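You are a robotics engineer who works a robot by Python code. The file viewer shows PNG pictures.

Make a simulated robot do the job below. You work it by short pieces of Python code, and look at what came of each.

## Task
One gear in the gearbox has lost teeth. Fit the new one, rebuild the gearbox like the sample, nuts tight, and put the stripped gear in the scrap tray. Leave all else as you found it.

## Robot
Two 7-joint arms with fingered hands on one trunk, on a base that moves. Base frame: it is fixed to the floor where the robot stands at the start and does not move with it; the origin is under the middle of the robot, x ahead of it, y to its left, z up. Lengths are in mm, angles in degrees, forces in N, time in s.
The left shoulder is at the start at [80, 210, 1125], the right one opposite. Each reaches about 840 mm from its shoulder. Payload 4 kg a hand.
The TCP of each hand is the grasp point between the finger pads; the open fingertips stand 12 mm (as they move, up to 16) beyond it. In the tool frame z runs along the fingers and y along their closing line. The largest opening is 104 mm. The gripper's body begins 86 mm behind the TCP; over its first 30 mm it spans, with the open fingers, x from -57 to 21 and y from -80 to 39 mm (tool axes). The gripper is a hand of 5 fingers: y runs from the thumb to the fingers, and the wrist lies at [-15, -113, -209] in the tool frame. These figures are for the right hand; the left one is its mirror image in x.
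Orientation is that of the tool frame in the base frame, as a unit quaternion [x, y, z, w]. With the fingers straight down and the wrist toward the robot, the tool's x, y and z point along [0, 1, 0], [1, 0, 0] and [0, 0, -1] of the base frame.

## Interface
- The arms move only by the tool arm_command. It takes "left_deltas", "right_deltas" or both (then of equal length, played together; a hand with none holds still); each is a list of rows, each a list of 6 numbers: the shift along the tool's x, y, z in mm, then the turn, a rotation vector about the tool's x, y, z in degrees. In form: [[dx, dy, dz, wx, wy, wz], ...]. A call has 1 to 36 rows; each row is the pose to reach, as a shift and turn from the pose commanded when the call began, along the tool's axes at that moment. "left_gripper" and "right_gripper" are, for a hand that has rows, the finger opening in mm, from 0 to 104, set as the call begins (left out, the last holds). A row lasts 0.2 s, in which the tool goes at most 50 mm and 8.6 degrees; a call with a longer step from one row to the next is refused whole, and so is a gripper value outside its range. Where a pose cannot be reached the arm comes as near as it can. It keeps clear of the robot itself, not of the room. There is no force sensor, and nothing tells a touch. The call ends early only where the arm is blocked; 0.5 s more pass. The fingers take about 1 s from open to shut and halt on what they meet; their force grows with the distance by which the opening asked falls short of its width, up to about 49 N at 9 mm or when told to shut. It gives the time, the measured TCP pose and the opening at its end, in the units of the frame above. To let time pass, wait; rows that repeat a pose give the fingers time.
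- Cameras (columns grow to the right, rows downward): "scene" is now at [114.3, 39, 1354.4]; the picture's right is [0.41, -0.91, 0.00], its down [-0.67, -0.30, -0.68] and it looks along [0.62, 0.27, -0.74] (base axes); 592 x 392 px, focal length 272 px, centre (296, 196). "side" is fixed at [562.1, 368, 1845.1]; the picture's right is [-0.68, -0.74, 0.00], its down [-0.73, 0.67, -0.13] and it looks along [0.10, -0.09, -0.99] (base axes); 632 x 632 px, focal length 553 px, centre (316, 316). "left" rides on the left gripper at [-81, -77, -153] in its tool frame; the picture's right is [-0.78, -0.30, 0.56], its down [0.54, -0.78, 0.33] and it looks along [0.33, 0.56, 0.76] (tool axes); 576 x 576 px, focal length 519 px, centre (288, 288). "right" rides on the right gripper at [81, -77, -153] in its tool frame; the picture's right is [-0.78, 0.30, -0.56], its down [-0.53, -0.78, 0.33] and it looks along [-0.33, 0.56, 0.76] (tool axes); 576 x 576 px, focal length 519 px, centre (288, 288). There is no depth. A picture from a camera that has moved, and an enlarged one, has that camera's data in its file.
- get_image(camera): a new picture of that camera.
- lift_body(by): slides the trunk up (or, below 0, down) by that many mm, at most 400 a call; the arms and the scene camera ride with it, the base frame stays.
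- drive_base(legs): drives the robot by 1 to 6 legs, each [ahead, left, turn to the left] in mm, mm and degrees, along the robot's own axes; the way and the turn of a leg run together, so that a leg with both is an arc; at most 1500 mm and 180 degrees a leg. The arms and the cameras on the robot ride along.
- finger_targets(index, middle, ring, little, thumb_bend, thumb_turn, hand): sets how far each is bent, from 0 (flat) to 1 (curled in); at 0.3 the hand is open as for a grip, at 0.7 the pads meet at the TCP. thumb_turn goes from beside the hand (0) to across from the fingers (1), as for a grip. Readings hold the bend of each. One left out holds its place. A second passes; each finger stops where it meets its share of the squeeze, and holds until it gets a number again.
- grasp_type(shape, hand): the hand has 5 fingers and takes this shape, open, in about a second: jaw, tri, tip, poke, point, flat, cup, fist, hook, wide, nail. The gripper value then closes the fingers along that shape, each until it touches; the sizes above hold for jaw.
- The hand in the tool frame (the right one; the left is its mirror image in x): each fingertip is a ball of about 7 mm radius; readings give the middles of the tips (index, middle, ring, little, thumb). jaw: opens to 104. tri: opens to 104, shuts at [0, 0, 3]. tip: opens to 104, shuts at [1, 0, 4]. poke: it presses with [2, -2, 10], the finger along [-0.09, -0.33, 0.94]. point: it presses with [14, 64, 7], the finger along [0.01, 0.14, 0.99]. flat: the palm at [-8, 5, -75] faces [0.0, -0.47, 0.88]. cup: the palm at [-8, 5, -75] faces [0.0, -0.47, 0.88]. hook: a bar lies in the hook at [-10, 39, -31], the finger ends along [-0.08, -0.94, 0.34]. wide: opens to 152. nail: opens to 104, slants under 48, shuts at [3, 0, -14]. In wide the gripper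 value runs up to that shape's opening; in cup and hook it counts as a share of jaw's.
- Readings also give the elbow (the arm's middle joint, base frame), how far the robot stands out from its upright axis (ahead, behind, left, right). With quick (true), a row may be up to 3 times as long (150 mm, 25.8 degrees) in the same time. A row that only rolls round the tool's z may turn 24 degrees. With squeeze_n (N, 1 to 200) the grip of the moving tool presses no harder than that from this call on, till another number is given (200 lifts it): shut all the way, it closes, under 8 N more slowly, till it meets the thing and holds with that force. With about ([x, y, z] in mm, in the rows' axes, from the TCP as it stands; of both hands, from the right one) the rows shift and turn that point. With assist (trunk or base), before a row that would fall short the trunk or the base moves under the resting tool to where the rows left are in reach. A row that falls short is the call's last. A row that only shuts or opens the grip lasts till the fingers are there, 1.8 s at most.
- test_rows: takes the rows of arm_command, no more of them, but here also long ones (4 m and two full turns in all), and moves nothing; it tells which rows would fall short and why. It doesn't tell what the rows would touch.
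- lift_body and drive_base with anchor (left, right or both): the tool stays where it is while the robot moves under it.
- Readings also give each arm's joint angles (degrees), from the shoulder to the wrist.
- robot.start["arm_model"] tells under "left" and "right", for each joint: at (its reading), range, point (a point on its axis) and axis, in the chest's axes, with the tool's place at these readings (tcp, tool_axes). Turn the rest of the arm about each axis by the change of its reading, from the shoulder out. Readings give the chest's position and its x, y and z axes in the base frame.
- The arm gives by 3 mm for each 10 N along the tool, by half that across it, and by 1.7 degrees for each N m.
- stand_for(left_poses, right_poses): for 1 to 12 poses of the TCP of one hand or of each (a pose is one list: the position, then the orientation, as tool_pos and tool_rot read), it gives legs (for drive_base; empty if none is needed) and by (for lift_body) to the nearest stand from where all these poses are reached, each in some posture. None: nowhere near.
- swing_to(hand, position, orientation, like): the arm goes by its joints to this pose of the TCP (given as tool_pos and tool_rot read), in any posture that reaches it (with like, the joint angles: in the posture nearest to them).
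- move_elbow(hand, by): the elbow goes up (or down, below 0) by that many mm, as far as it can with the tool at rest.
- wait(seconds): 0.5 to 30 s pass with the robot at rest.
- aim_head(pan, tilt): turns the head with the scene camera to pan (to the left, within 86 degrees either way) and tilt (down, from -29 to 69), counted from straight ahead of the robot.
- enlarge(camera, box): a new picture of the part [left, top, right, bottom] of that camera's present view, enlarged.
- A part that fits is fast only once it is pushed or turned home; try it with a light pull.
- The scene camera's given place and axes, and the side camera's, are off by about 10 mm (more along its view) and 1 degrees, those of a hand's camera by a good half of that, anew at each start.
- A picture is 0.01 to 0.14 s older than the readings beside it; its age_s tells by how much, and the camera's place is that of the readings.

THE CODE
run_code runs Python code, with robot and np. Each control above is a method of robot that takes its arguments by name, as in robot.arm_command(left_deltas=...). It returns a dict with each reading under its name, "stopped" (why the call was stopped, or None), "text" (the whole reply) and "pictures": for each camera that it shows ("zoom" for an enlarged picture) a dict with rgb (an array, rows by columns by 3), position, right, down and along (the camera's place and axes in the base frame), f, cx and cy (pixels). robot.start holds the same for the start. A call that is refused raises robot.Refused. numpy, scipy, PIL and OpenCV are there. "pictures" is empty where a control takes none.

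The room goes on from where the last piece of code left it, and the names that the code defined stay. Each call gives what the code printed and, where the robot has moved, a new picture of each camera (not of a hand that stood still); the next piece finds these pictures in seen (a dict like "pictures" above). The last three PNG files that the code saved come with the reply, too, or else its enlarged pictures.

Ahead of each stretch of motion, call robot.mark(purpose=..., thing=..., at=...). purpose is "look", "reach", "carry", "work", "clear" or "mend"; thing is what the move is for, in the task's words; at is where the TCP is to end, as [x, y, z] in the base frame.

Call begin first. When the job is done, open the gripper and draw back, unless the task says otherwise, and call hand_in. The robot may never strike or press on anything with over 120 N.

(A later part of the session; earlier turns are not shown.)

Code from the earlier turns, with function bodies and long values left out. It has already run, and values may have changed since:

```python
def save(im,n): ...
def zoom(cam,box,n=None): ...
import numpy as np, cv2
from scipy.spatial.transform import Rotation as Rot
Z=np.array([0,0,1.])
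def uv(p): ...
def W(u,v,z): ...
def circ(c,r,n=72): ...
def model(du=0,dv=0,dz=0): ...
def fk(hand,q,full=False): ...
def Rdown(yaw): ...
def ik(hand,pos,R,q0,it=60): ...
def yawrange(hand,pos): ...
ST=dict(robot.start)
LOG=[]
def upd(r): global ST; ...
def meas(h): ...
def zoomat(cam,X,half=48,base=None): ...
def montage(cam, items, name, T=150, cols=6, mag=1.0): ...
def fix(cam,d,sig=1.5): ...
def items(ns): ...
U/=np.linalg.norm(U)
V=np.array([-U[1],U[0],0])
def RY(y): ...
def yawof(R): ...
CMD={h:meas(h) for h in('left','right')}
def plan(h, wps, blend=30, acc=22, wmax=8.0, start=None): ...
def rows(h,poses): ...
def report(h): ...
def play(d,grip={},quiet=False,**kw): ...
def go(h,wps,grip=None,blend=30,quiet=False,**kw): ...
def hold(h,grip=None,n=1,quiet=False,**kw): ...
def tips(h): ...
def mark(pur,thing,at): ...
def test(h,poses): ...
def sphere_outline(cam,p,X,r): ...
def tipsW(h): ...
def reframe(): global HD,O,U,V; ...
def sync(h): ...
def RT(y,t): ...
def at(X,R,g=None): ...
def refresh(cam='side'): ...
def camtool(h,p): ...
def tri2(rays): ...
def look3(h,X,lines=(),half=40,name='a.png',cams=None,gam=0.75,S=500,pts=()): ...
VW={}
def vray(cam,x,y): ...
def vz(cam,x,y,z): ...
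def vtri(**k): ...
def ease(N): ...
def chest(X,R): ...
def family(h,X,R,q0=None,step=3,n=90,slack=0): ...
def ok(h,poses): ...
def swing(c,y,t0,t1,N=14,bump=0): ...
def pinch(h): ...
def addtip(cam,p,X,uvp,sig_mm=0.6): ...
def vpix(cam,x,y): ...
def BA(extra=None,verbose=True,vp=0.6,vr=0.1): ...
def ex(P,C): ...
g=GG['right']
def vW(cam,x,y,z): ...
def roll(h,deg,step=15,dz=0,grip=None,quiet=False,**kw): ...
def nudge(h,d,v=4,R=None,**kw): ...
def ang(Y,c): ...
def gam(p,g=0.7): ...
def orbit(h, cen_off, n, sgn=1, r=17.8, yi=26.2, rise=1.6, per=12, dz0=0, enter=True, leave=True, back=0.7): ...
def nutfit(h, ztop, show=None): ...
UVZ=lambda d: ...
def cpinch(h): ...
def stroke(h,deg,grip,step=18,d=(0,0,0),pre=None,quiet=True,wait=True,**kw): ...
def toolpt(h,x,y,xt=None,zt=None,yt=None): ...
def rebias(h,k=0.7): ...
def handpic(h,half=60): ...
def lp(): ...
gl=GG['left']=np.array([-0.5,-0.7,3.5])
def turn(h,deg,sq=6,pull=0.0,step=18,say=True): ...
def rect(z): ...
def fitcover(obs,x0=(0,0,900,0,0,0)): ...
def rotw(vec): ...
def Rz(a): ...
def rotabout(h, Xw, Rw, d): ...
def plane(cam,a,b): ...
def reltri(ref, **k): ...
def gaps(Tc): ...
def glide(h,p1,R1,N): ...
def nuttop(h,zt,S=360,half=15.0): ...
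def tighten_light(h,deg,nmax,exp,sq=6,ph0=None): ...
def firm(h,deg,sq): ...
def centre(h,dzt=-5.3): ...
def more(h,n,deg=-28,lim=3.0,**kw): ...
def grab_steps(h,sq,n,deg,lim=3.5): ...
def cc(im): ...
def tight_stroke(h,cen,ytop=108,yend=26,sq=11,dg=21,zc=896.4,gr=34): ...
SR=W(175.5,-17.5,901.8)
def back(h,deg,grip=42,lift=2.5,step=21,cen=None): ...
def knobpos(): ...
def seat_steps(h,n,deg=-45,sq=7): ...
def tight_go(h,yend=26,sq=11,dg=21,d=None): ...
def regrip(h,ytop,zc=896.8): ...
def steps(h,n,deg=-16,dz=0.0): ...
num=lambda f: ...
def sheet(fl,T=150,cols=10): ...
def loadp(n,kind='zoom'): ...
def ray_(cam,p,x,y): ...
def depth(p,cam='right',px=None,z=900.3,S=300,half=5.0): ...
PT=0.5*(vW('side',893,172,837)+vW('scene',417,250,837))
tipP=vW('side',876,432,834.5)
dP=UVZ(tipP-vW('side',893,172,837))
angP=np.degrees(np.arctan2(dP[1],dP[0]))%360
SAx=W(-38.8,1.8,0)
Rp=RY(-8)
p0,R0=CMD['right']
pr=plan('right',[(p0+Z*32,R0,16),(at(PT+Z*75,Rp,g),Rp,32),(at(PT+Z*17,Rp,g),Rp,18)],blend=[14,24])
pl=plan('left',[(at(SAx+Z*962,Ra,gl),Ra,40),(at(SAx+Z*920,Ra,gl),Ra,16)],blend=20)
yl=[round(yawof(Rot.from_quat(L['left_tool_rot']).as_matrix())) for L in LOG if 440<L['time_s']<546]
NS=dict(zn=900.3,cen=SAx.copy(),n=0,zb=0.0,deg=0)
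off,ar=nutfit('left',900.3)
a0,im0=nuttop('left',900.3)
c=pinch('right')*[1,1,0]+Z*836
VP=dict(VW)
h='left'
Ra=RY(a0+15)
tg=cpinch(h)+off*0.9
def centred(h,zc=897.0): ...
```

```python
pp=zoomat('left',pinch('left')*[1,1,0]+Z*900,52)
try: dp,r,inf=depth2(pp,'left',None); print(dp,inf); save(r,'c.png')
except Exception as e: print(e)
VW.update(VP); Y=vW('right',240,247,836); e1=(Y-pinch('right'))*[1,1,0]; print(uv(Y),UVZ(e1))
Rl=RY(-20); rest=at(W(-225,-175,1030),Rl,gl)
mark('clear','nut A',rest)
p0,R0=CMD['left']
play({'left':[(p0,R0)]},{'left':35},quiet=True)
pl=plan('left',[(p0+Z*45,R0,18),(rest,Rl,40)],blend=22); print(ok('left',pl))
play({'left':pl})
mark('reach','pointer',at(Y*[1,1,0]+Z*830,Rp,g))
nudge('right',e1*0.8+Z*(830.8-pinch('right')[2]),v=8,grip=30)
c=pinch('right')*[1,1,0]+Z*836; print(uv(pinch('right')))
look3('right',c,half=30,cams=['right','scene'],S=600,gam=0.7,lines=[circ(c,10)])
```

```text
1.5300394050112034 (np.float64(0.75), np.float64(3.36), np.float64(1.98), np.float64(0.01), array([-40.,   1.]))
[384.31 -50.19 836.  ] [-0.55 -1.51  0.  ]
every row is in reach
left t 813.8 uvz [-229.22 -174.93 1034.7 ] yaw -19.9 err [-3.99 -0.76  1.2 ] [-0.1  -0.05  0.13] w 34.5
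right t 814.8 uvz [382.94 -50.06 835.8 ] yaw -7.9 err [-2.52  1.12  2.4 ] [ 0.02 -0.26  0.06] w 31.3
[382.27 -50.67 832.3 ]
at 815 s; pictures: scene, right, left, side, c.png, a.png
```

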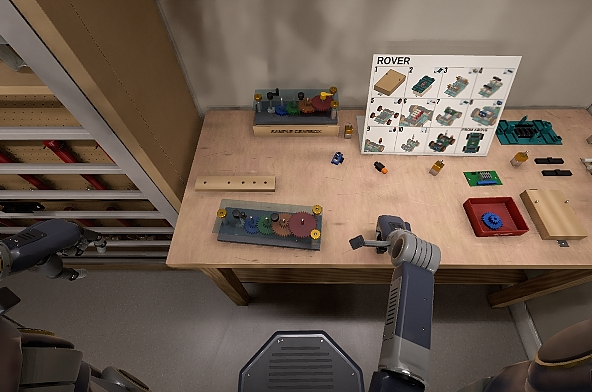

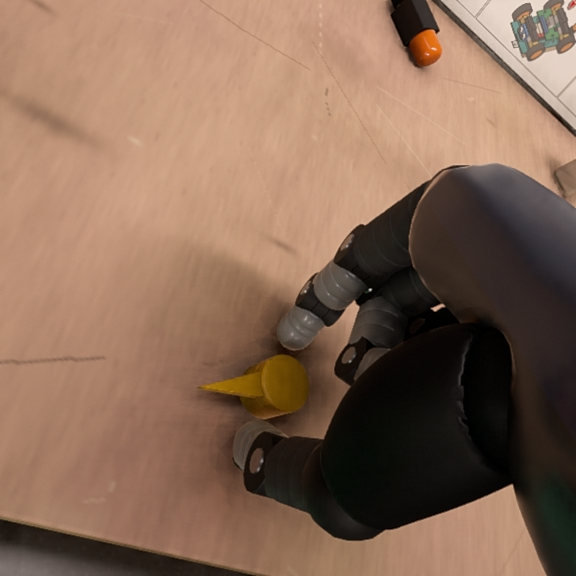

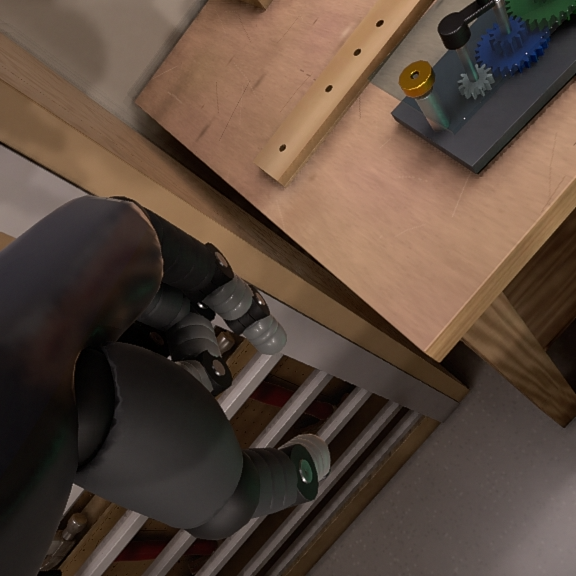

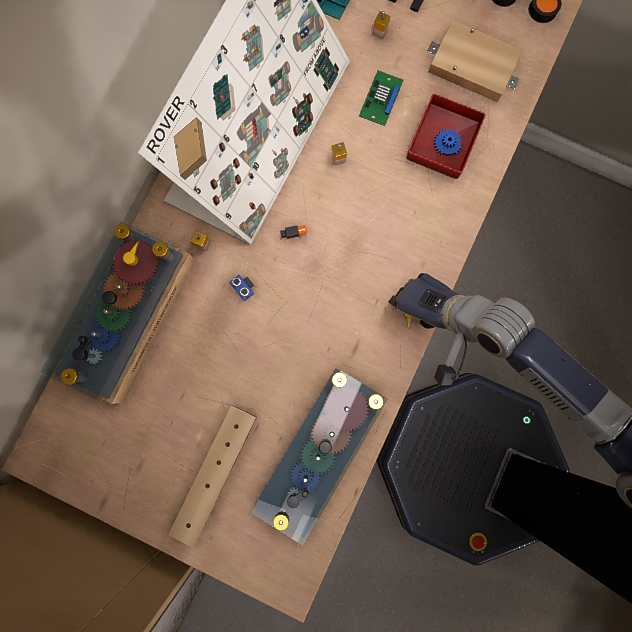

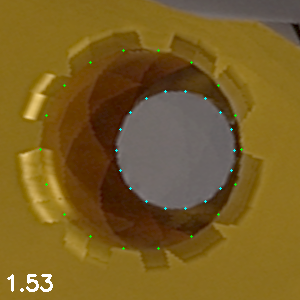

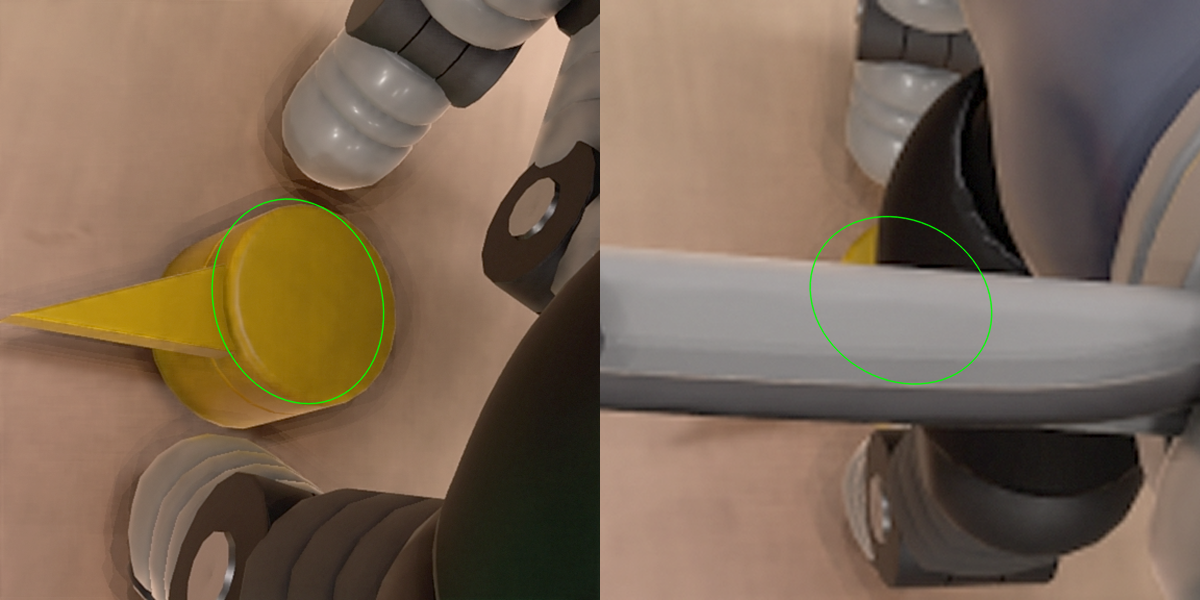

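```python
h='right'
Y=vW('right',311,303,836.5); e1=(Y-pinch(h))*[1,1,0]; print(uv(Y),UVZ(e1))
p0,R0=CMD[h]
play({h:[(p0+e1*0.7-Z*1.3,R0)]})
r_=R0.T@((Y-pinch(h))*[1,1,0]); print(r_,uv(pinch(h)))
if abs(r_[0])<1.5 and abs(r_[1])<3 and 828.2<pinch(h)[2]<831.8: hold(h,0,n=2,squeeze_n=6)
c=pinch(h)*[1,1,0]+Z*836.5; print(tips(h))
look3(h,c,half=30,cams=['right'],S=600,gam=0.7,lines=[circ(c,10)])
```

```text
[383.23 -50.78 836.5 ] [ 0.96 -0.12  0.  ]
right t 815.3 uvz [383.52 -49.96 833.8 ] yaw -7.9 err [-2.62  1.3   1.7 ] [ 0.02 -0.26  0.06] w 31.3
[-0.41 -0.16  0.  ] [382.84 -50.57 830.3 ]
right t 817.0 uvz [383.46 -49.83 834.  ] yaw -7.9 err [-2.67  1.43  1.9 ] [ 0.02 -0.26  0.06] w 15.4
[[ -1.   14.9   3.6]
 [ -7.9  -3.5 -53.4]
 [  0.6 -14.9   2.6]]
at 817 s; pictures: scene, right, side, a.png
```

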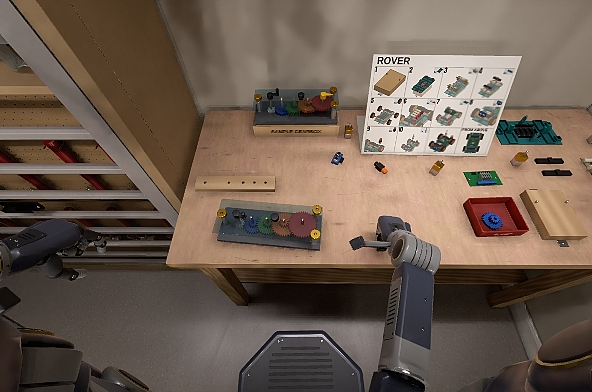

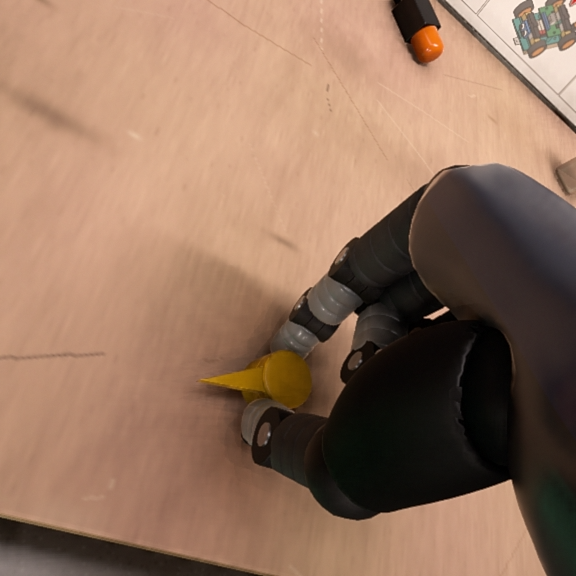

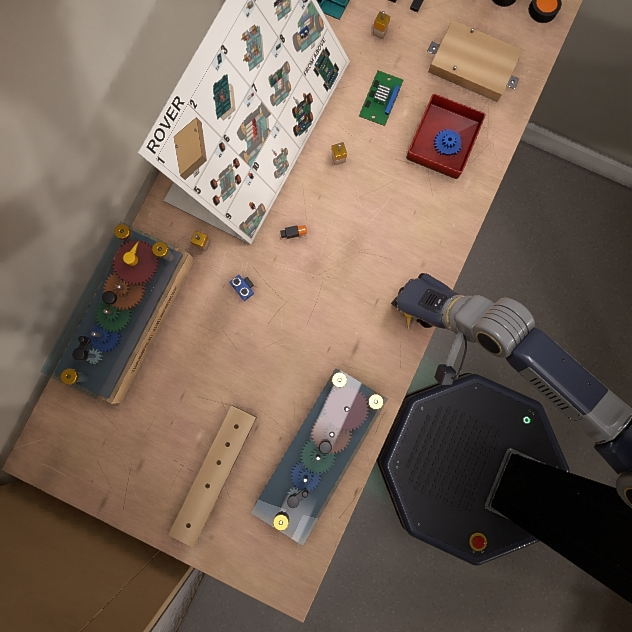

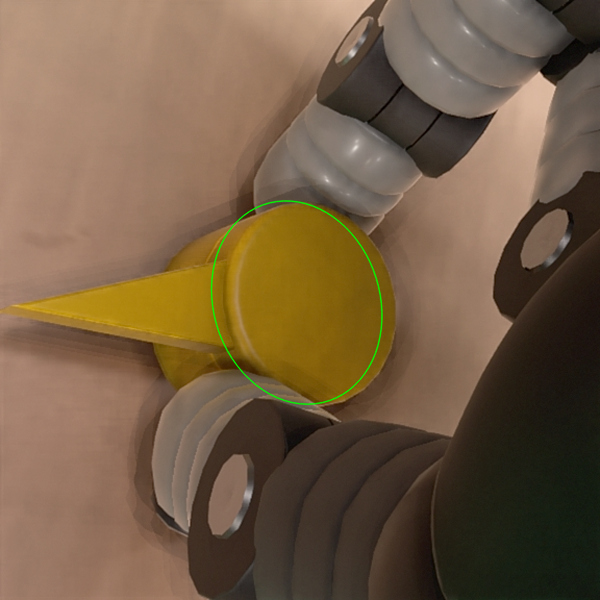

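```python
look3('right',SR-Z*8,half=24,cams=['scene','side'],S=660,gam=0.7,lines=[circ(SR,3.0)])
```

```text
at 817 s; pictures: a.png
```

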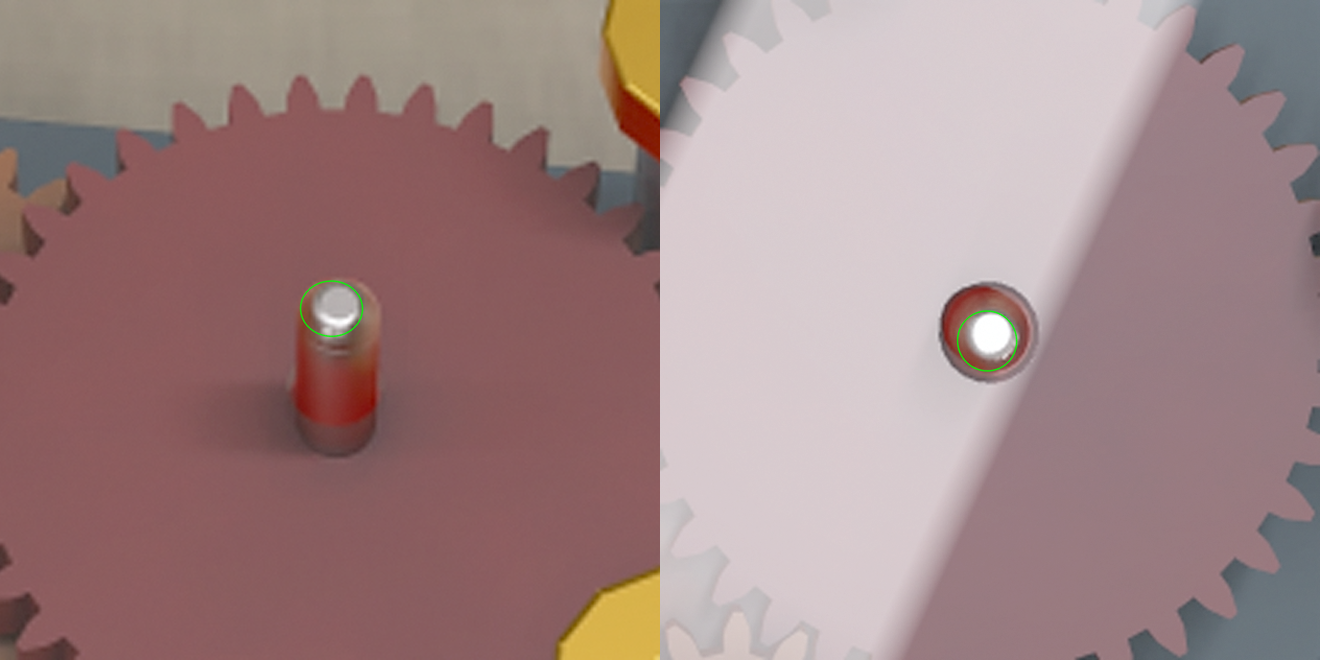

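```python
print(vz('scene',338,303,901.8),vz('side',991,332,901.8))
SR=0.5*(vW('scene',338,303,901.8)+vW('side',991,332,901.8)); SRx=SR*[1,1,0]
o,d=vray('scene',336,420); zf=min(np.arange(860,885,0.25),key=lambda z:np.linalg.norm(vW('scene',336,420,z)[:2]-vW('scene',338,303,901.8)[:2])); print(uv(SR),'foot z',zf)
gp=g+np.array([-1.2,0,0]); Rs=RY(138)
mark('carry','pointer',at(SRx+Z*901.5,Rs,gp))
p0,R0=CMD[h]
ps=plan(h,[(p0+Z*20,R0,11),(p0+Z*108-U*15,RY(20),28),(at(SRx+Z*944+U*2,Rs,gp),Rs,28),(at(SRx+Z*920+U*2-V*0.5,Rs,gp),Rs,10)],blend=[6,28,10])
for p,Rr in ps: print(uv(p+Rr@g).round(0),round(yawof(Rr)),end=' ')
t=ok(h,ps); print(len(ps),t)
if 'every' in t:
    play({h:ps}); print(uv(pinch(h)),tips(h))
    look3(h,SRx+Z*903,half=36,cams=['right','scene'],S=660,gam=0.6,lines=[np.array([SRx+Z*zf,SRx+Z*926])])
```

```text
[176.13 -16.88 901.8 ] [176.48 -17.47 901.8 ]
[176.31 -17.18 901.8 ] foot z 876.25
[385. -52. 839.] -8 [385. -52. 849.] -7 [382. -52. 868.] -2 [378. -52. 893.] 6 [374. -52. 917.] 14 [367. -51. 933.] 21 [356. -50. 937.] 29 [344. -47. 938.] 37 [331. -45. 938.] 45 [319. -43. 939.] 52 [306. -41. 939.] 60 [294. -39. 940.] 68 [281. -36. 940.] 75 [269. -34. 941.] 83 [256. -32. 941.] 91 [244. -30. 942.] 98 [231. -27. 942.] 106 [219. -25. 942.] 114 [206. -23. 943.] 122 [194. -21. 943.] 129 [182. -19. 943.] 136 [179. -18. 938.] 138 [179. -18. 929.] 138 [179. -18. 920.] 138 24 every row is in reach
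right t 822.2 uvz [175.95 -19.57 923.3 ] yaw 137.7 err [-2.33 -0.98 -0.2 ] [-0.06 -0.25 -0.27] w 15.5
[176.88 -19.46 919.8 ] [[ -1.   14.9   3.6]
 [ -7.6  -3.7 -58.3]
 [  0.6 -14.9   2.6]]
at 822 s; pictures: scene, right, side, a.png
```

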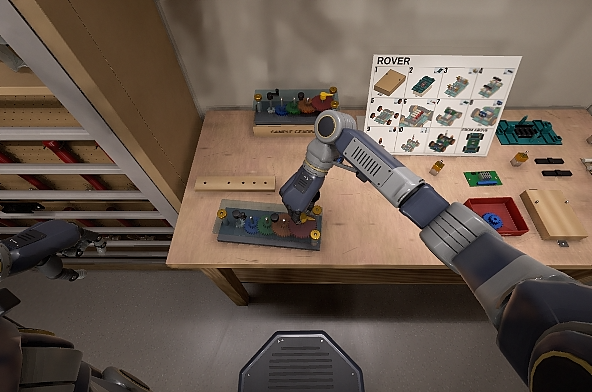

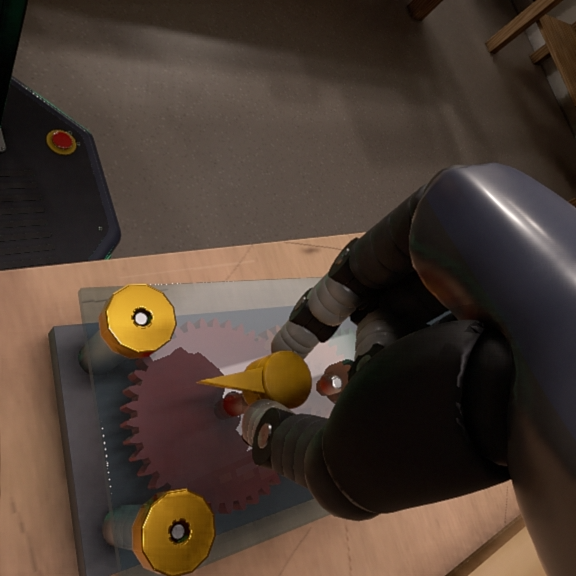

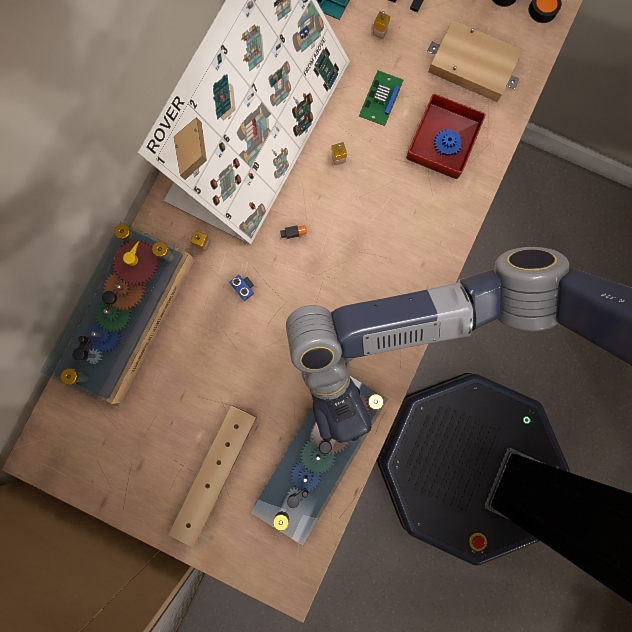

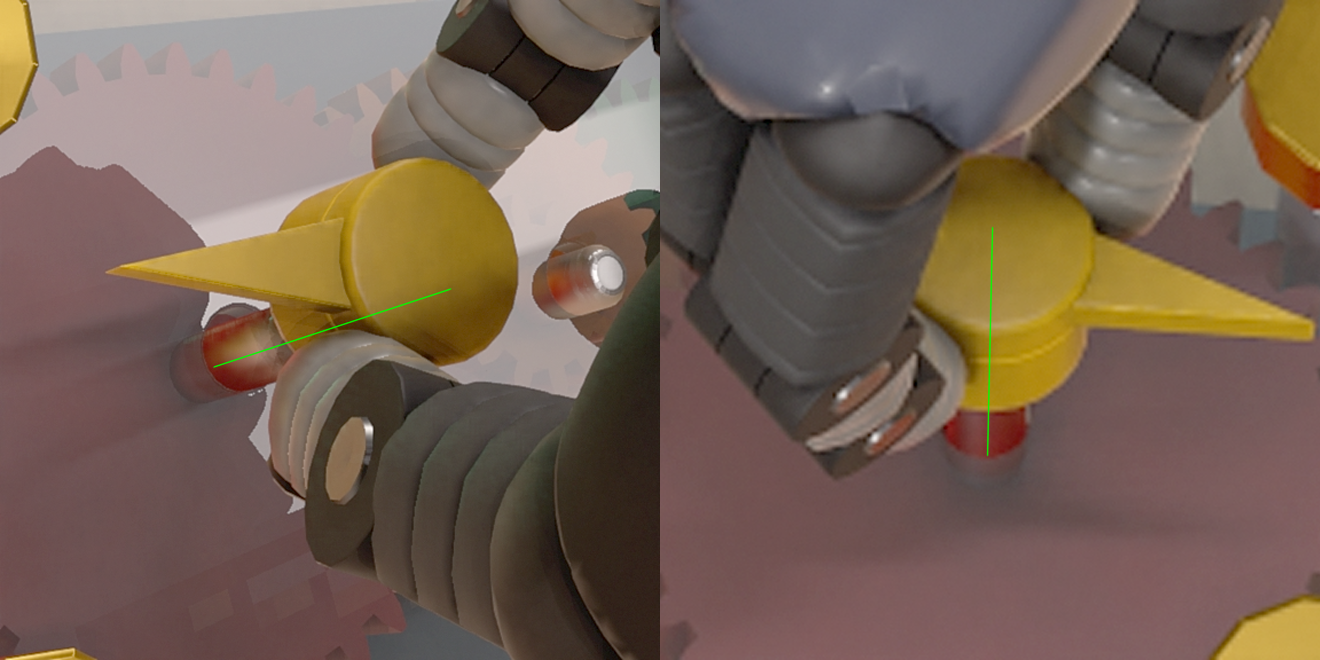

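```python
ref=SRx+Z*zf
X0=vtri(right=(431,262),scene=(992,246))
X=reltri(ref,right=((431,262),(205,364)),scene=((992,246),(985,452)))
for z in (925,926,927): print(z,(vz('right',431,262,z)-vz('right',205,364,zf))[:2],(vz('scene',992,246,z)-vz('scene',985,452,zf))[:2])
fr=vW('right',205,364,zf); fs=vW('scene',985,452,zf)
look3(h,SRx+Z*903,half=36,cams=['right'],S=660,gam=0.6,lines=[circ(fr,4.1),circ(X0,10),circ(X0-Z*15.5,10)],name='b.png')
look3(h,SRx+Z*903,half=36,cams=['scene'],S=660,gam=0.6,lines=[circ(fs,4.1),circ(X0,10),circ(X0-Z*15.5,10)])
```

```text
tri [176.66 -19.66 925.56] [0.73, 0.73]
rel [ 0.19 -2.39 49.67] [0.04, 0.04]
925 [-0.43 -2.38] [ 0.22 -1.93]
926 [ 0.29 -2.35] [ 0.21 -2.46]
927 [ 1.   -2.33] [ 0.19 -2.98]
at 822 s; pictures: b.png, a.png
```

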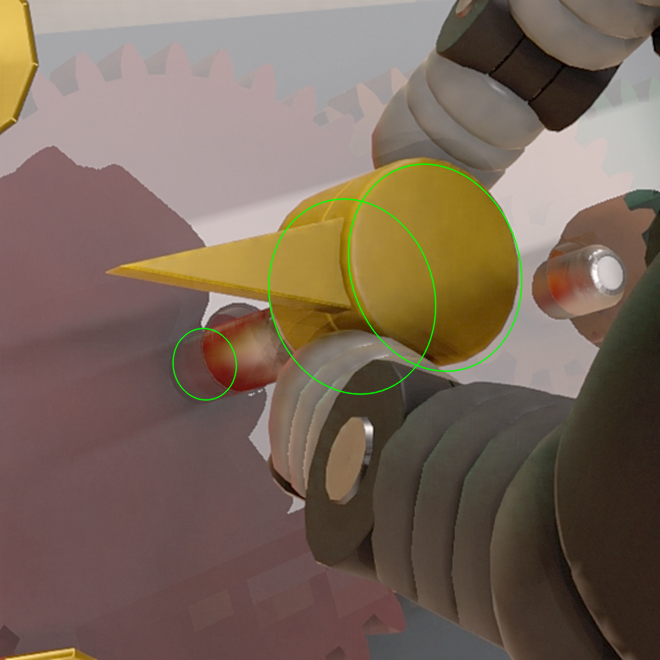

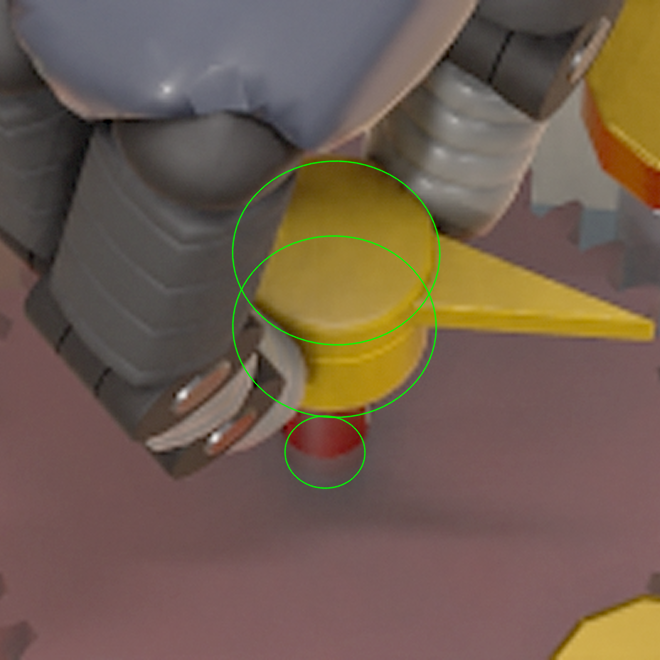

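```python
e=(X-ref)*[1,1,0]; pz=pinch(h).copy(); Xh=X.copy()
nudge(h,-e*0.85+Z*(919.5-X[2]),v=3)
print(uv(pinch(h)),'expected rel',UVZ(Xh+pinch(h)-pz-ref))
look3(h,SRx+Z*903,half=30,cams=['right','scene'],S=660,gam=0.6)
```

```text
right t 824.0 uvz [177.42 -16.92 917.7 ] yaw 137.7 err [-0.71 -0.36  0.62] [ 0.03 -0.11 -0.27] w 15.5
[178.34 -16.81 914.2 ] expected rel [ 1.64  0.27 44.07]
at 824 s; pictures: scene, right, side, a.png
```

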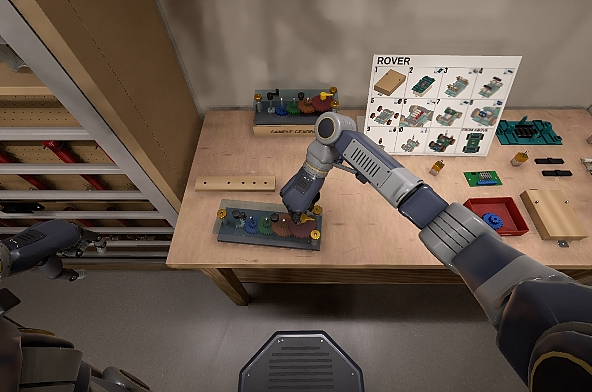

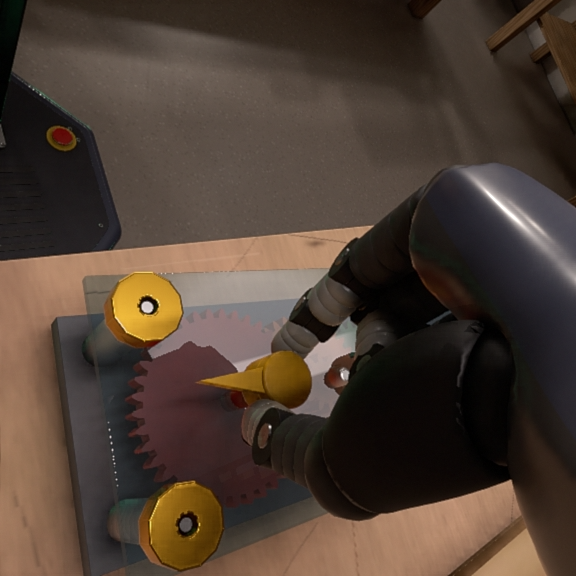

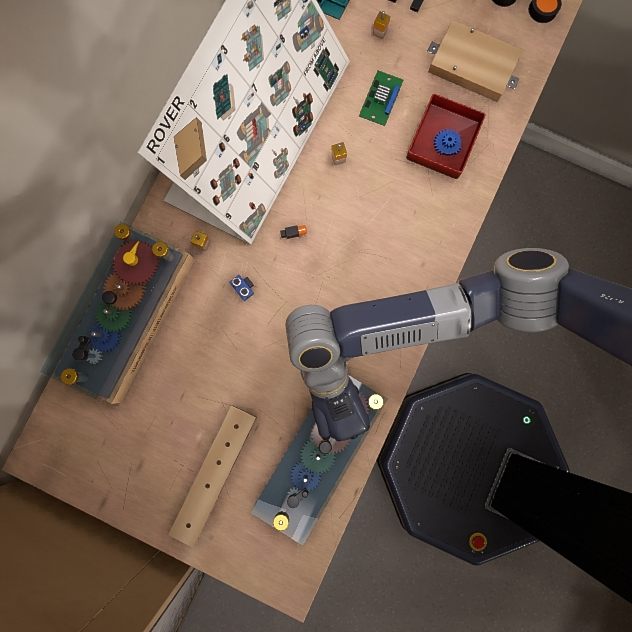

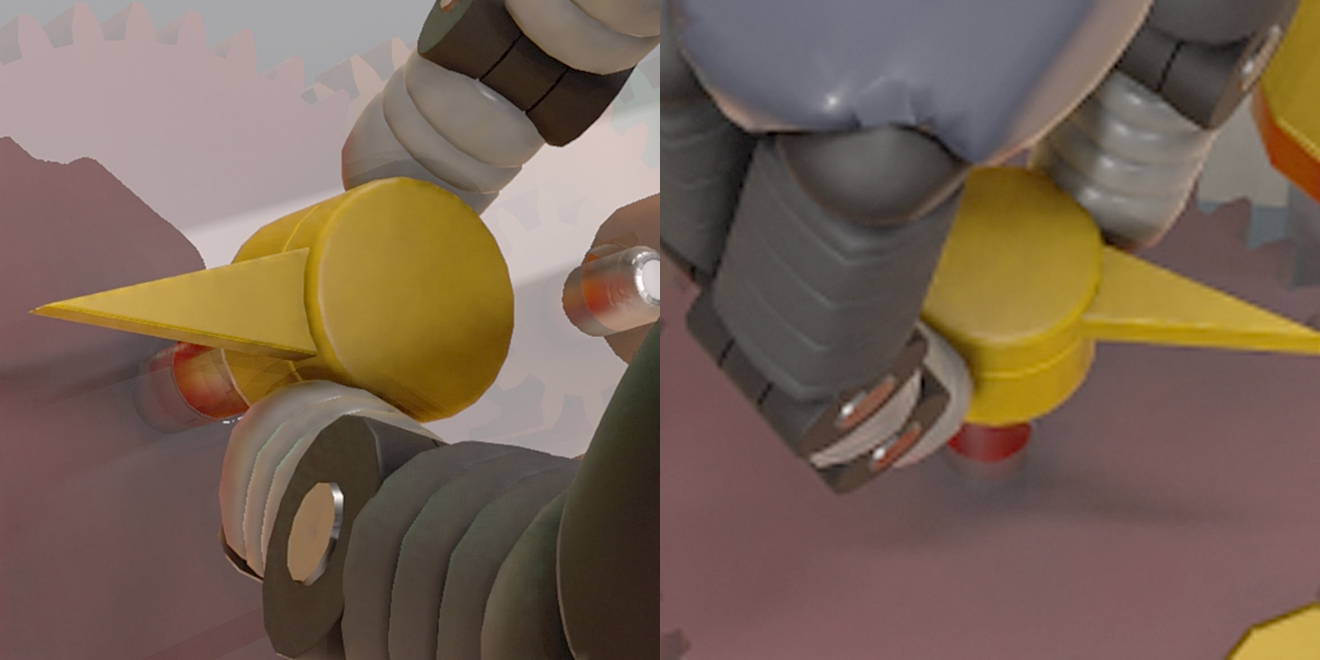

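```python
X=reltri(ref,right=((410,299),(171,389)),scene=((998,258),(986,455)))
for z in (919.5,920.3): print(z,(vz('right',410,299,z)-vz('right',171,389,zf))[:2],(vz('scene',998,258,z)-vz('scene',986,455,zf))[:2])
e=(X-ref)*[1,1,0]; pz=pinch(h).copy(); Xh=X.copy()
if np.linalg.norm(e)<1.3:
    p0,R0=CMD[h]; dz=6.0
    play({h:[(p0-e*0.8-Z*dz*0.33,R0),(p0-e*0.8-Z*dz*0.66,R0),(p0-e*0.8-Z*dz,R0)]})
    print(uv(pinch(h)),tips(h)[[0,2]],'expected rel',UVZ(Xh+pinch(h)-pz-ref))
    look3(h,SRx+Z*903,half=30,cams=['right','scene'],S=660,gam=0.6)
```

```text
rel [ 0.64 -0.59 43.54] [0.16, 0.16]
919.5 [ 0.44 -0.48] [ 0.73 -0.58]
920.3 [ 1.01 -0.46] [ 0.72 -1.  ]
right t 825.0 uvz [176.2  -15.91 911.7 ] yaw 137.7 err [-1.41  0.18  0.62] [-0.06 -0.25 -0.27] w 15.5
[177.13 -15.8  908.2 ] [[ -1.   14.9   3.6]
 [  0.6 -14.9   2.6]] expected rel [-0.57  0.41 37.54]
at 825 s; pictures: scene, right, side, a.png
```

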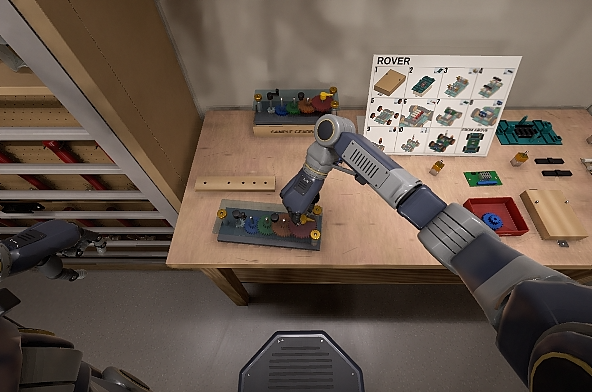

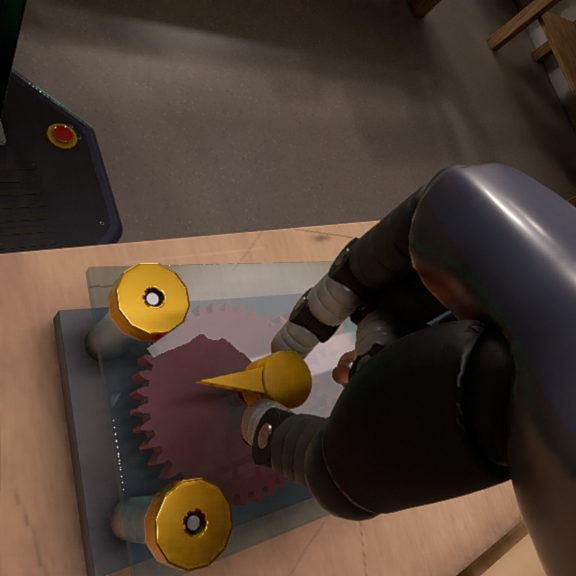

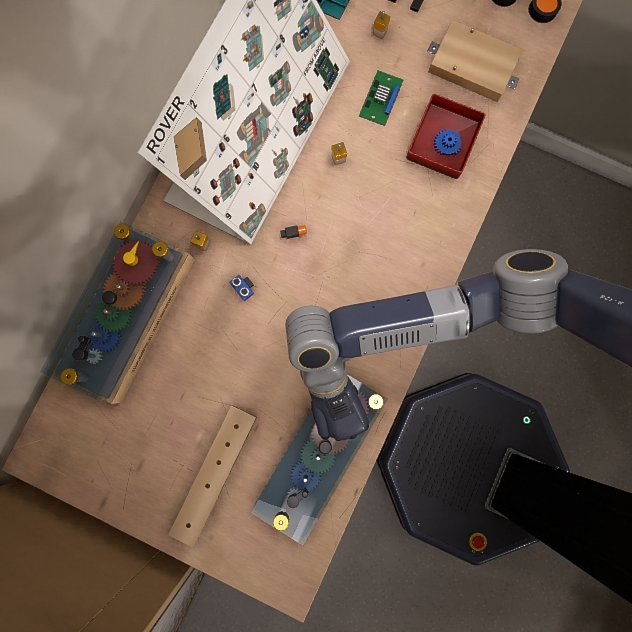

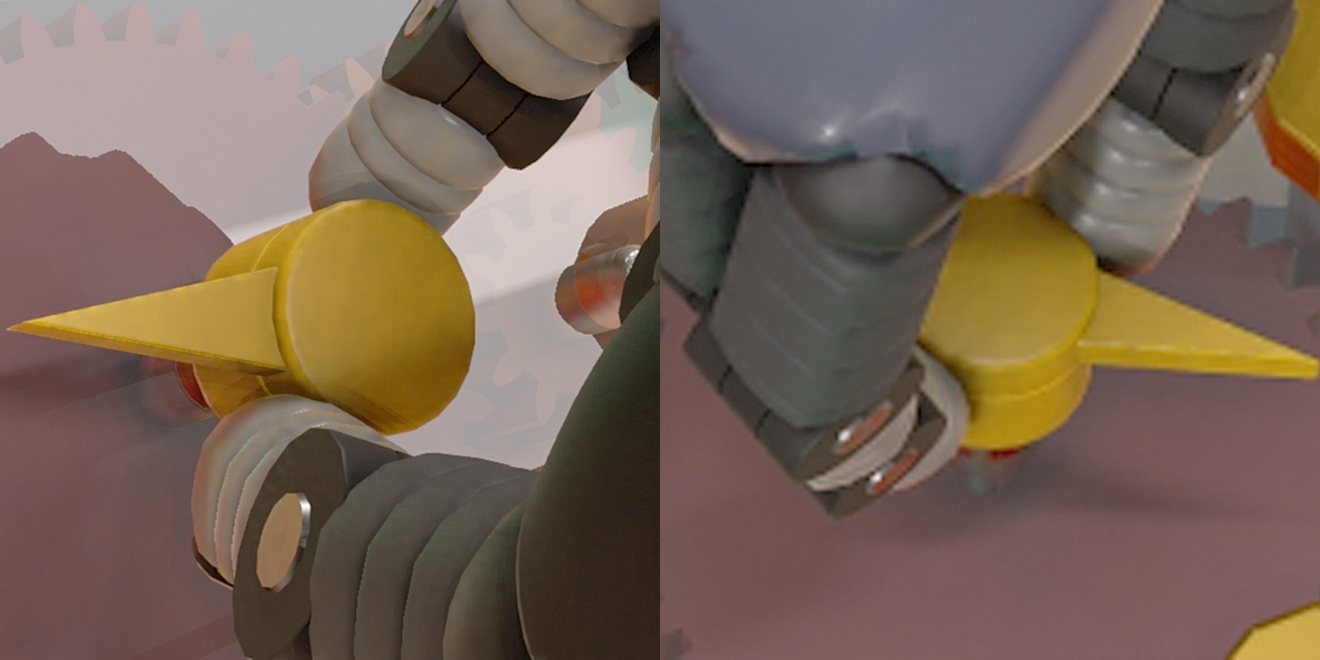

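```python
mark('work','pointer (push home)',at(SRx+Z*901,Rs,gp))
p0,R0=CMD[h]
play({h:[(p0-Z*1.8+U*0.2,R0),(p0-Z*3.6+U*0.3,R0),(p0-Z*5.4+U*0.3,R0),(p0-Z*7.0+U*0.3,R0)]},{h:0},squeeze_n=7.9)
print(uv(pinch(h)),tips(h)[[0,2]],'expected rel',UVZ(Xh+pinch(h)-pz-ref),(Xh+pinch(h)-pz)[2])
look3(h,SRx+Z*903,half=30,cams=['right','scene'],S=660,gam=0.6,lines=[circ(SRx+Z*907.5,10)])
```

```text
right t 826.1 uvz [176.2  -15.37 904.5 ] yaw 137.7 err [-1.72  0.72  0.42] [ 0.03 -0.11 -0.27] w 14.5
[177.12 -15.26 901.  ] [[  0.   14.4   4.6]
 [  0.6 -14.9   2.6]] expected rel [-0.58  0.96 30.34] 906.5926746102627
at 826 s; pictures: scene, right, side, a.png
```

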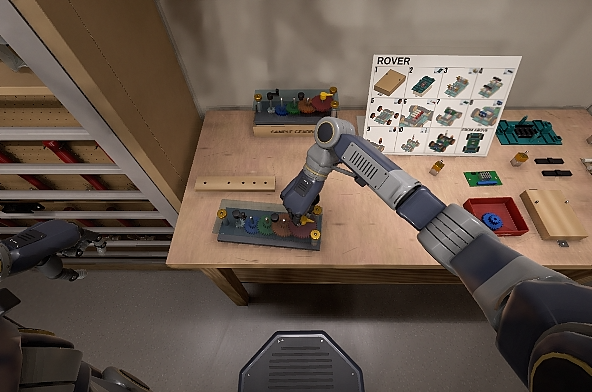

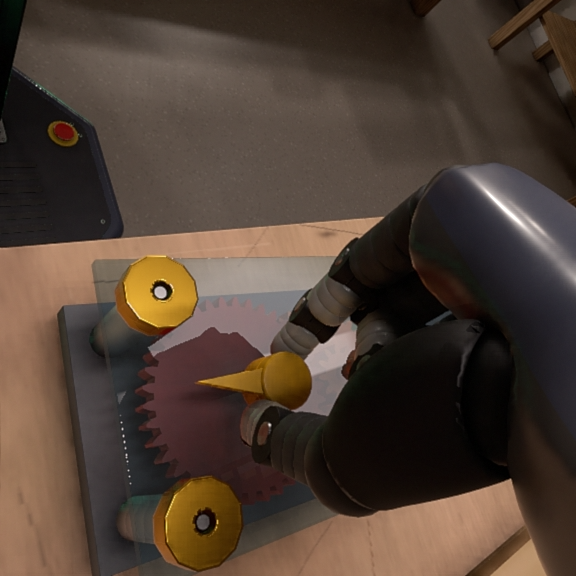

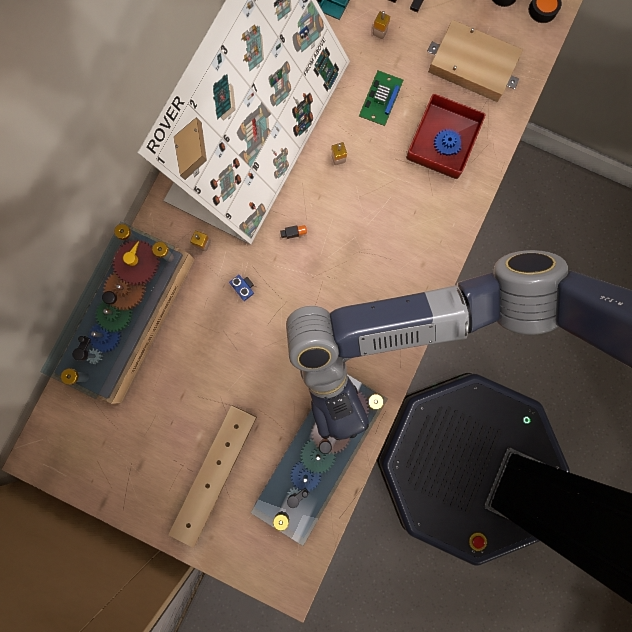

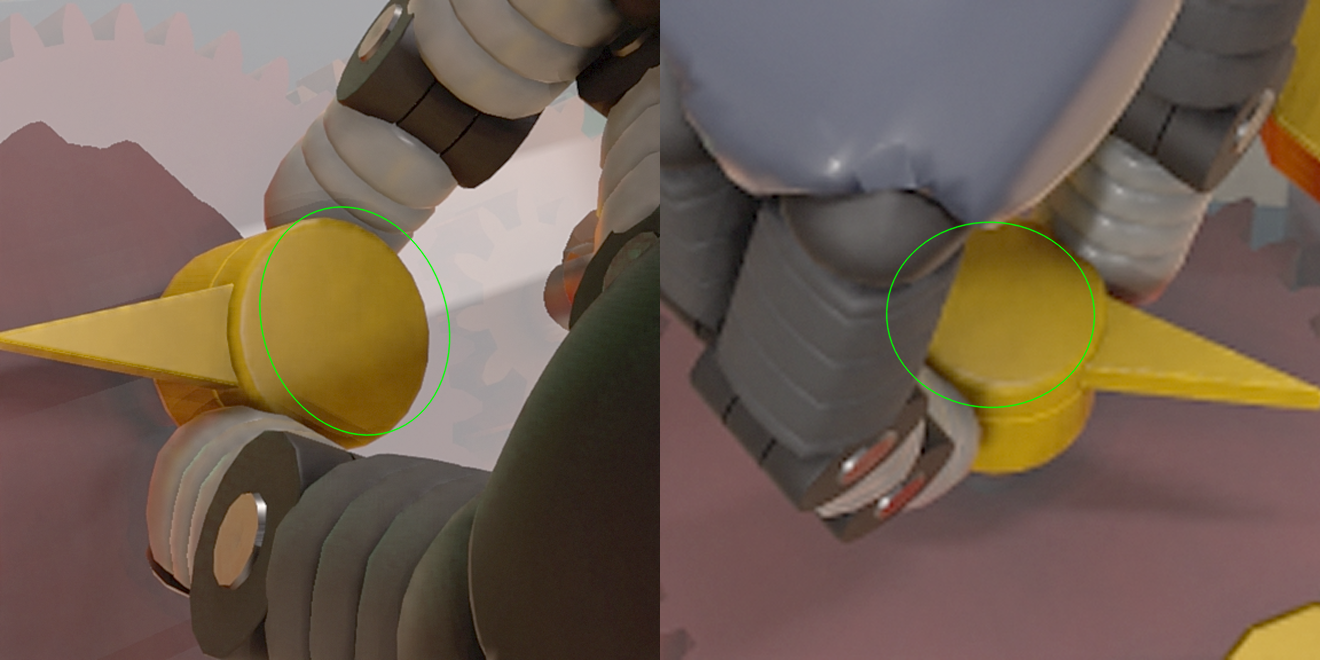

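```python
def hubpix():
    p=zoom('right',[238,330,334,426]); im=p['rgb'].astype(float)
    m=((im[...,2]<0.42*im[...,0])&(im[...,0]>45)&(im[...,1]>0.55*im[...,0])).astype(np.uint8); m=cv2.morphologyEx(m,cv2.MORPH_OPEN,np.ones((5,5),np.uint8))
    n,lab,st,ce=cv2.connectedComponentsWithStats(m); k=1+np.argmax(st[1:,4]); return (int(st[k,0]+st[k,2]),int(st[k,1])),p['rgb']
def nutrel():
    p=robot.get_image(camera='right')['pictures']['right']; im=p['rgb'].astype(float)
    m=((im[...,0]>190)&(im[...,1]>150)&(im[...,2]<110)).astype(np.uint8); n,lab,st,ce=cv2.connectedComponentsWithStats(m[200:360,80:230]); k=1+np.argmax(st[1:,4]); return (ce[k]+[80,200]).round(2)
a,i1=hubpix(); n1=nutrel(); z1_=pinch(h)[2]
p0,R0=CMD[h]
play({h:[(p0-Z*1.5,R0),(p0-Z*3.0,R0)]})
b,i2=hubpix(); print(a,b,n1,nutrel(),z1_,pinch(h)[2],tips(h)[[0,2]])
save(np.hstack([i1,i2]),'b.png')
look3(h,SRx+Z*903,half=30,cams=['right','scene'],S=660,gam=0.6,lines=[circ(SRx+Z*907.5,10)])
```

```text
right t 826.8 uvz [174.66 -15.74 903.2 ] yaw 137.6 err [-3.25  0.36  2.12] [ 0.03 -0.11 -0.36] w 14.5
(445, 128) (461, 119) [151.18 296.83] [139.2  302.29] 901.0018401424936 899.7018410279657 [[  0.   14.4   4.6]
 [ -0.3 -13.8   2.8]]
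at 827 s; pictures: scene, side, b.png, a.png
```

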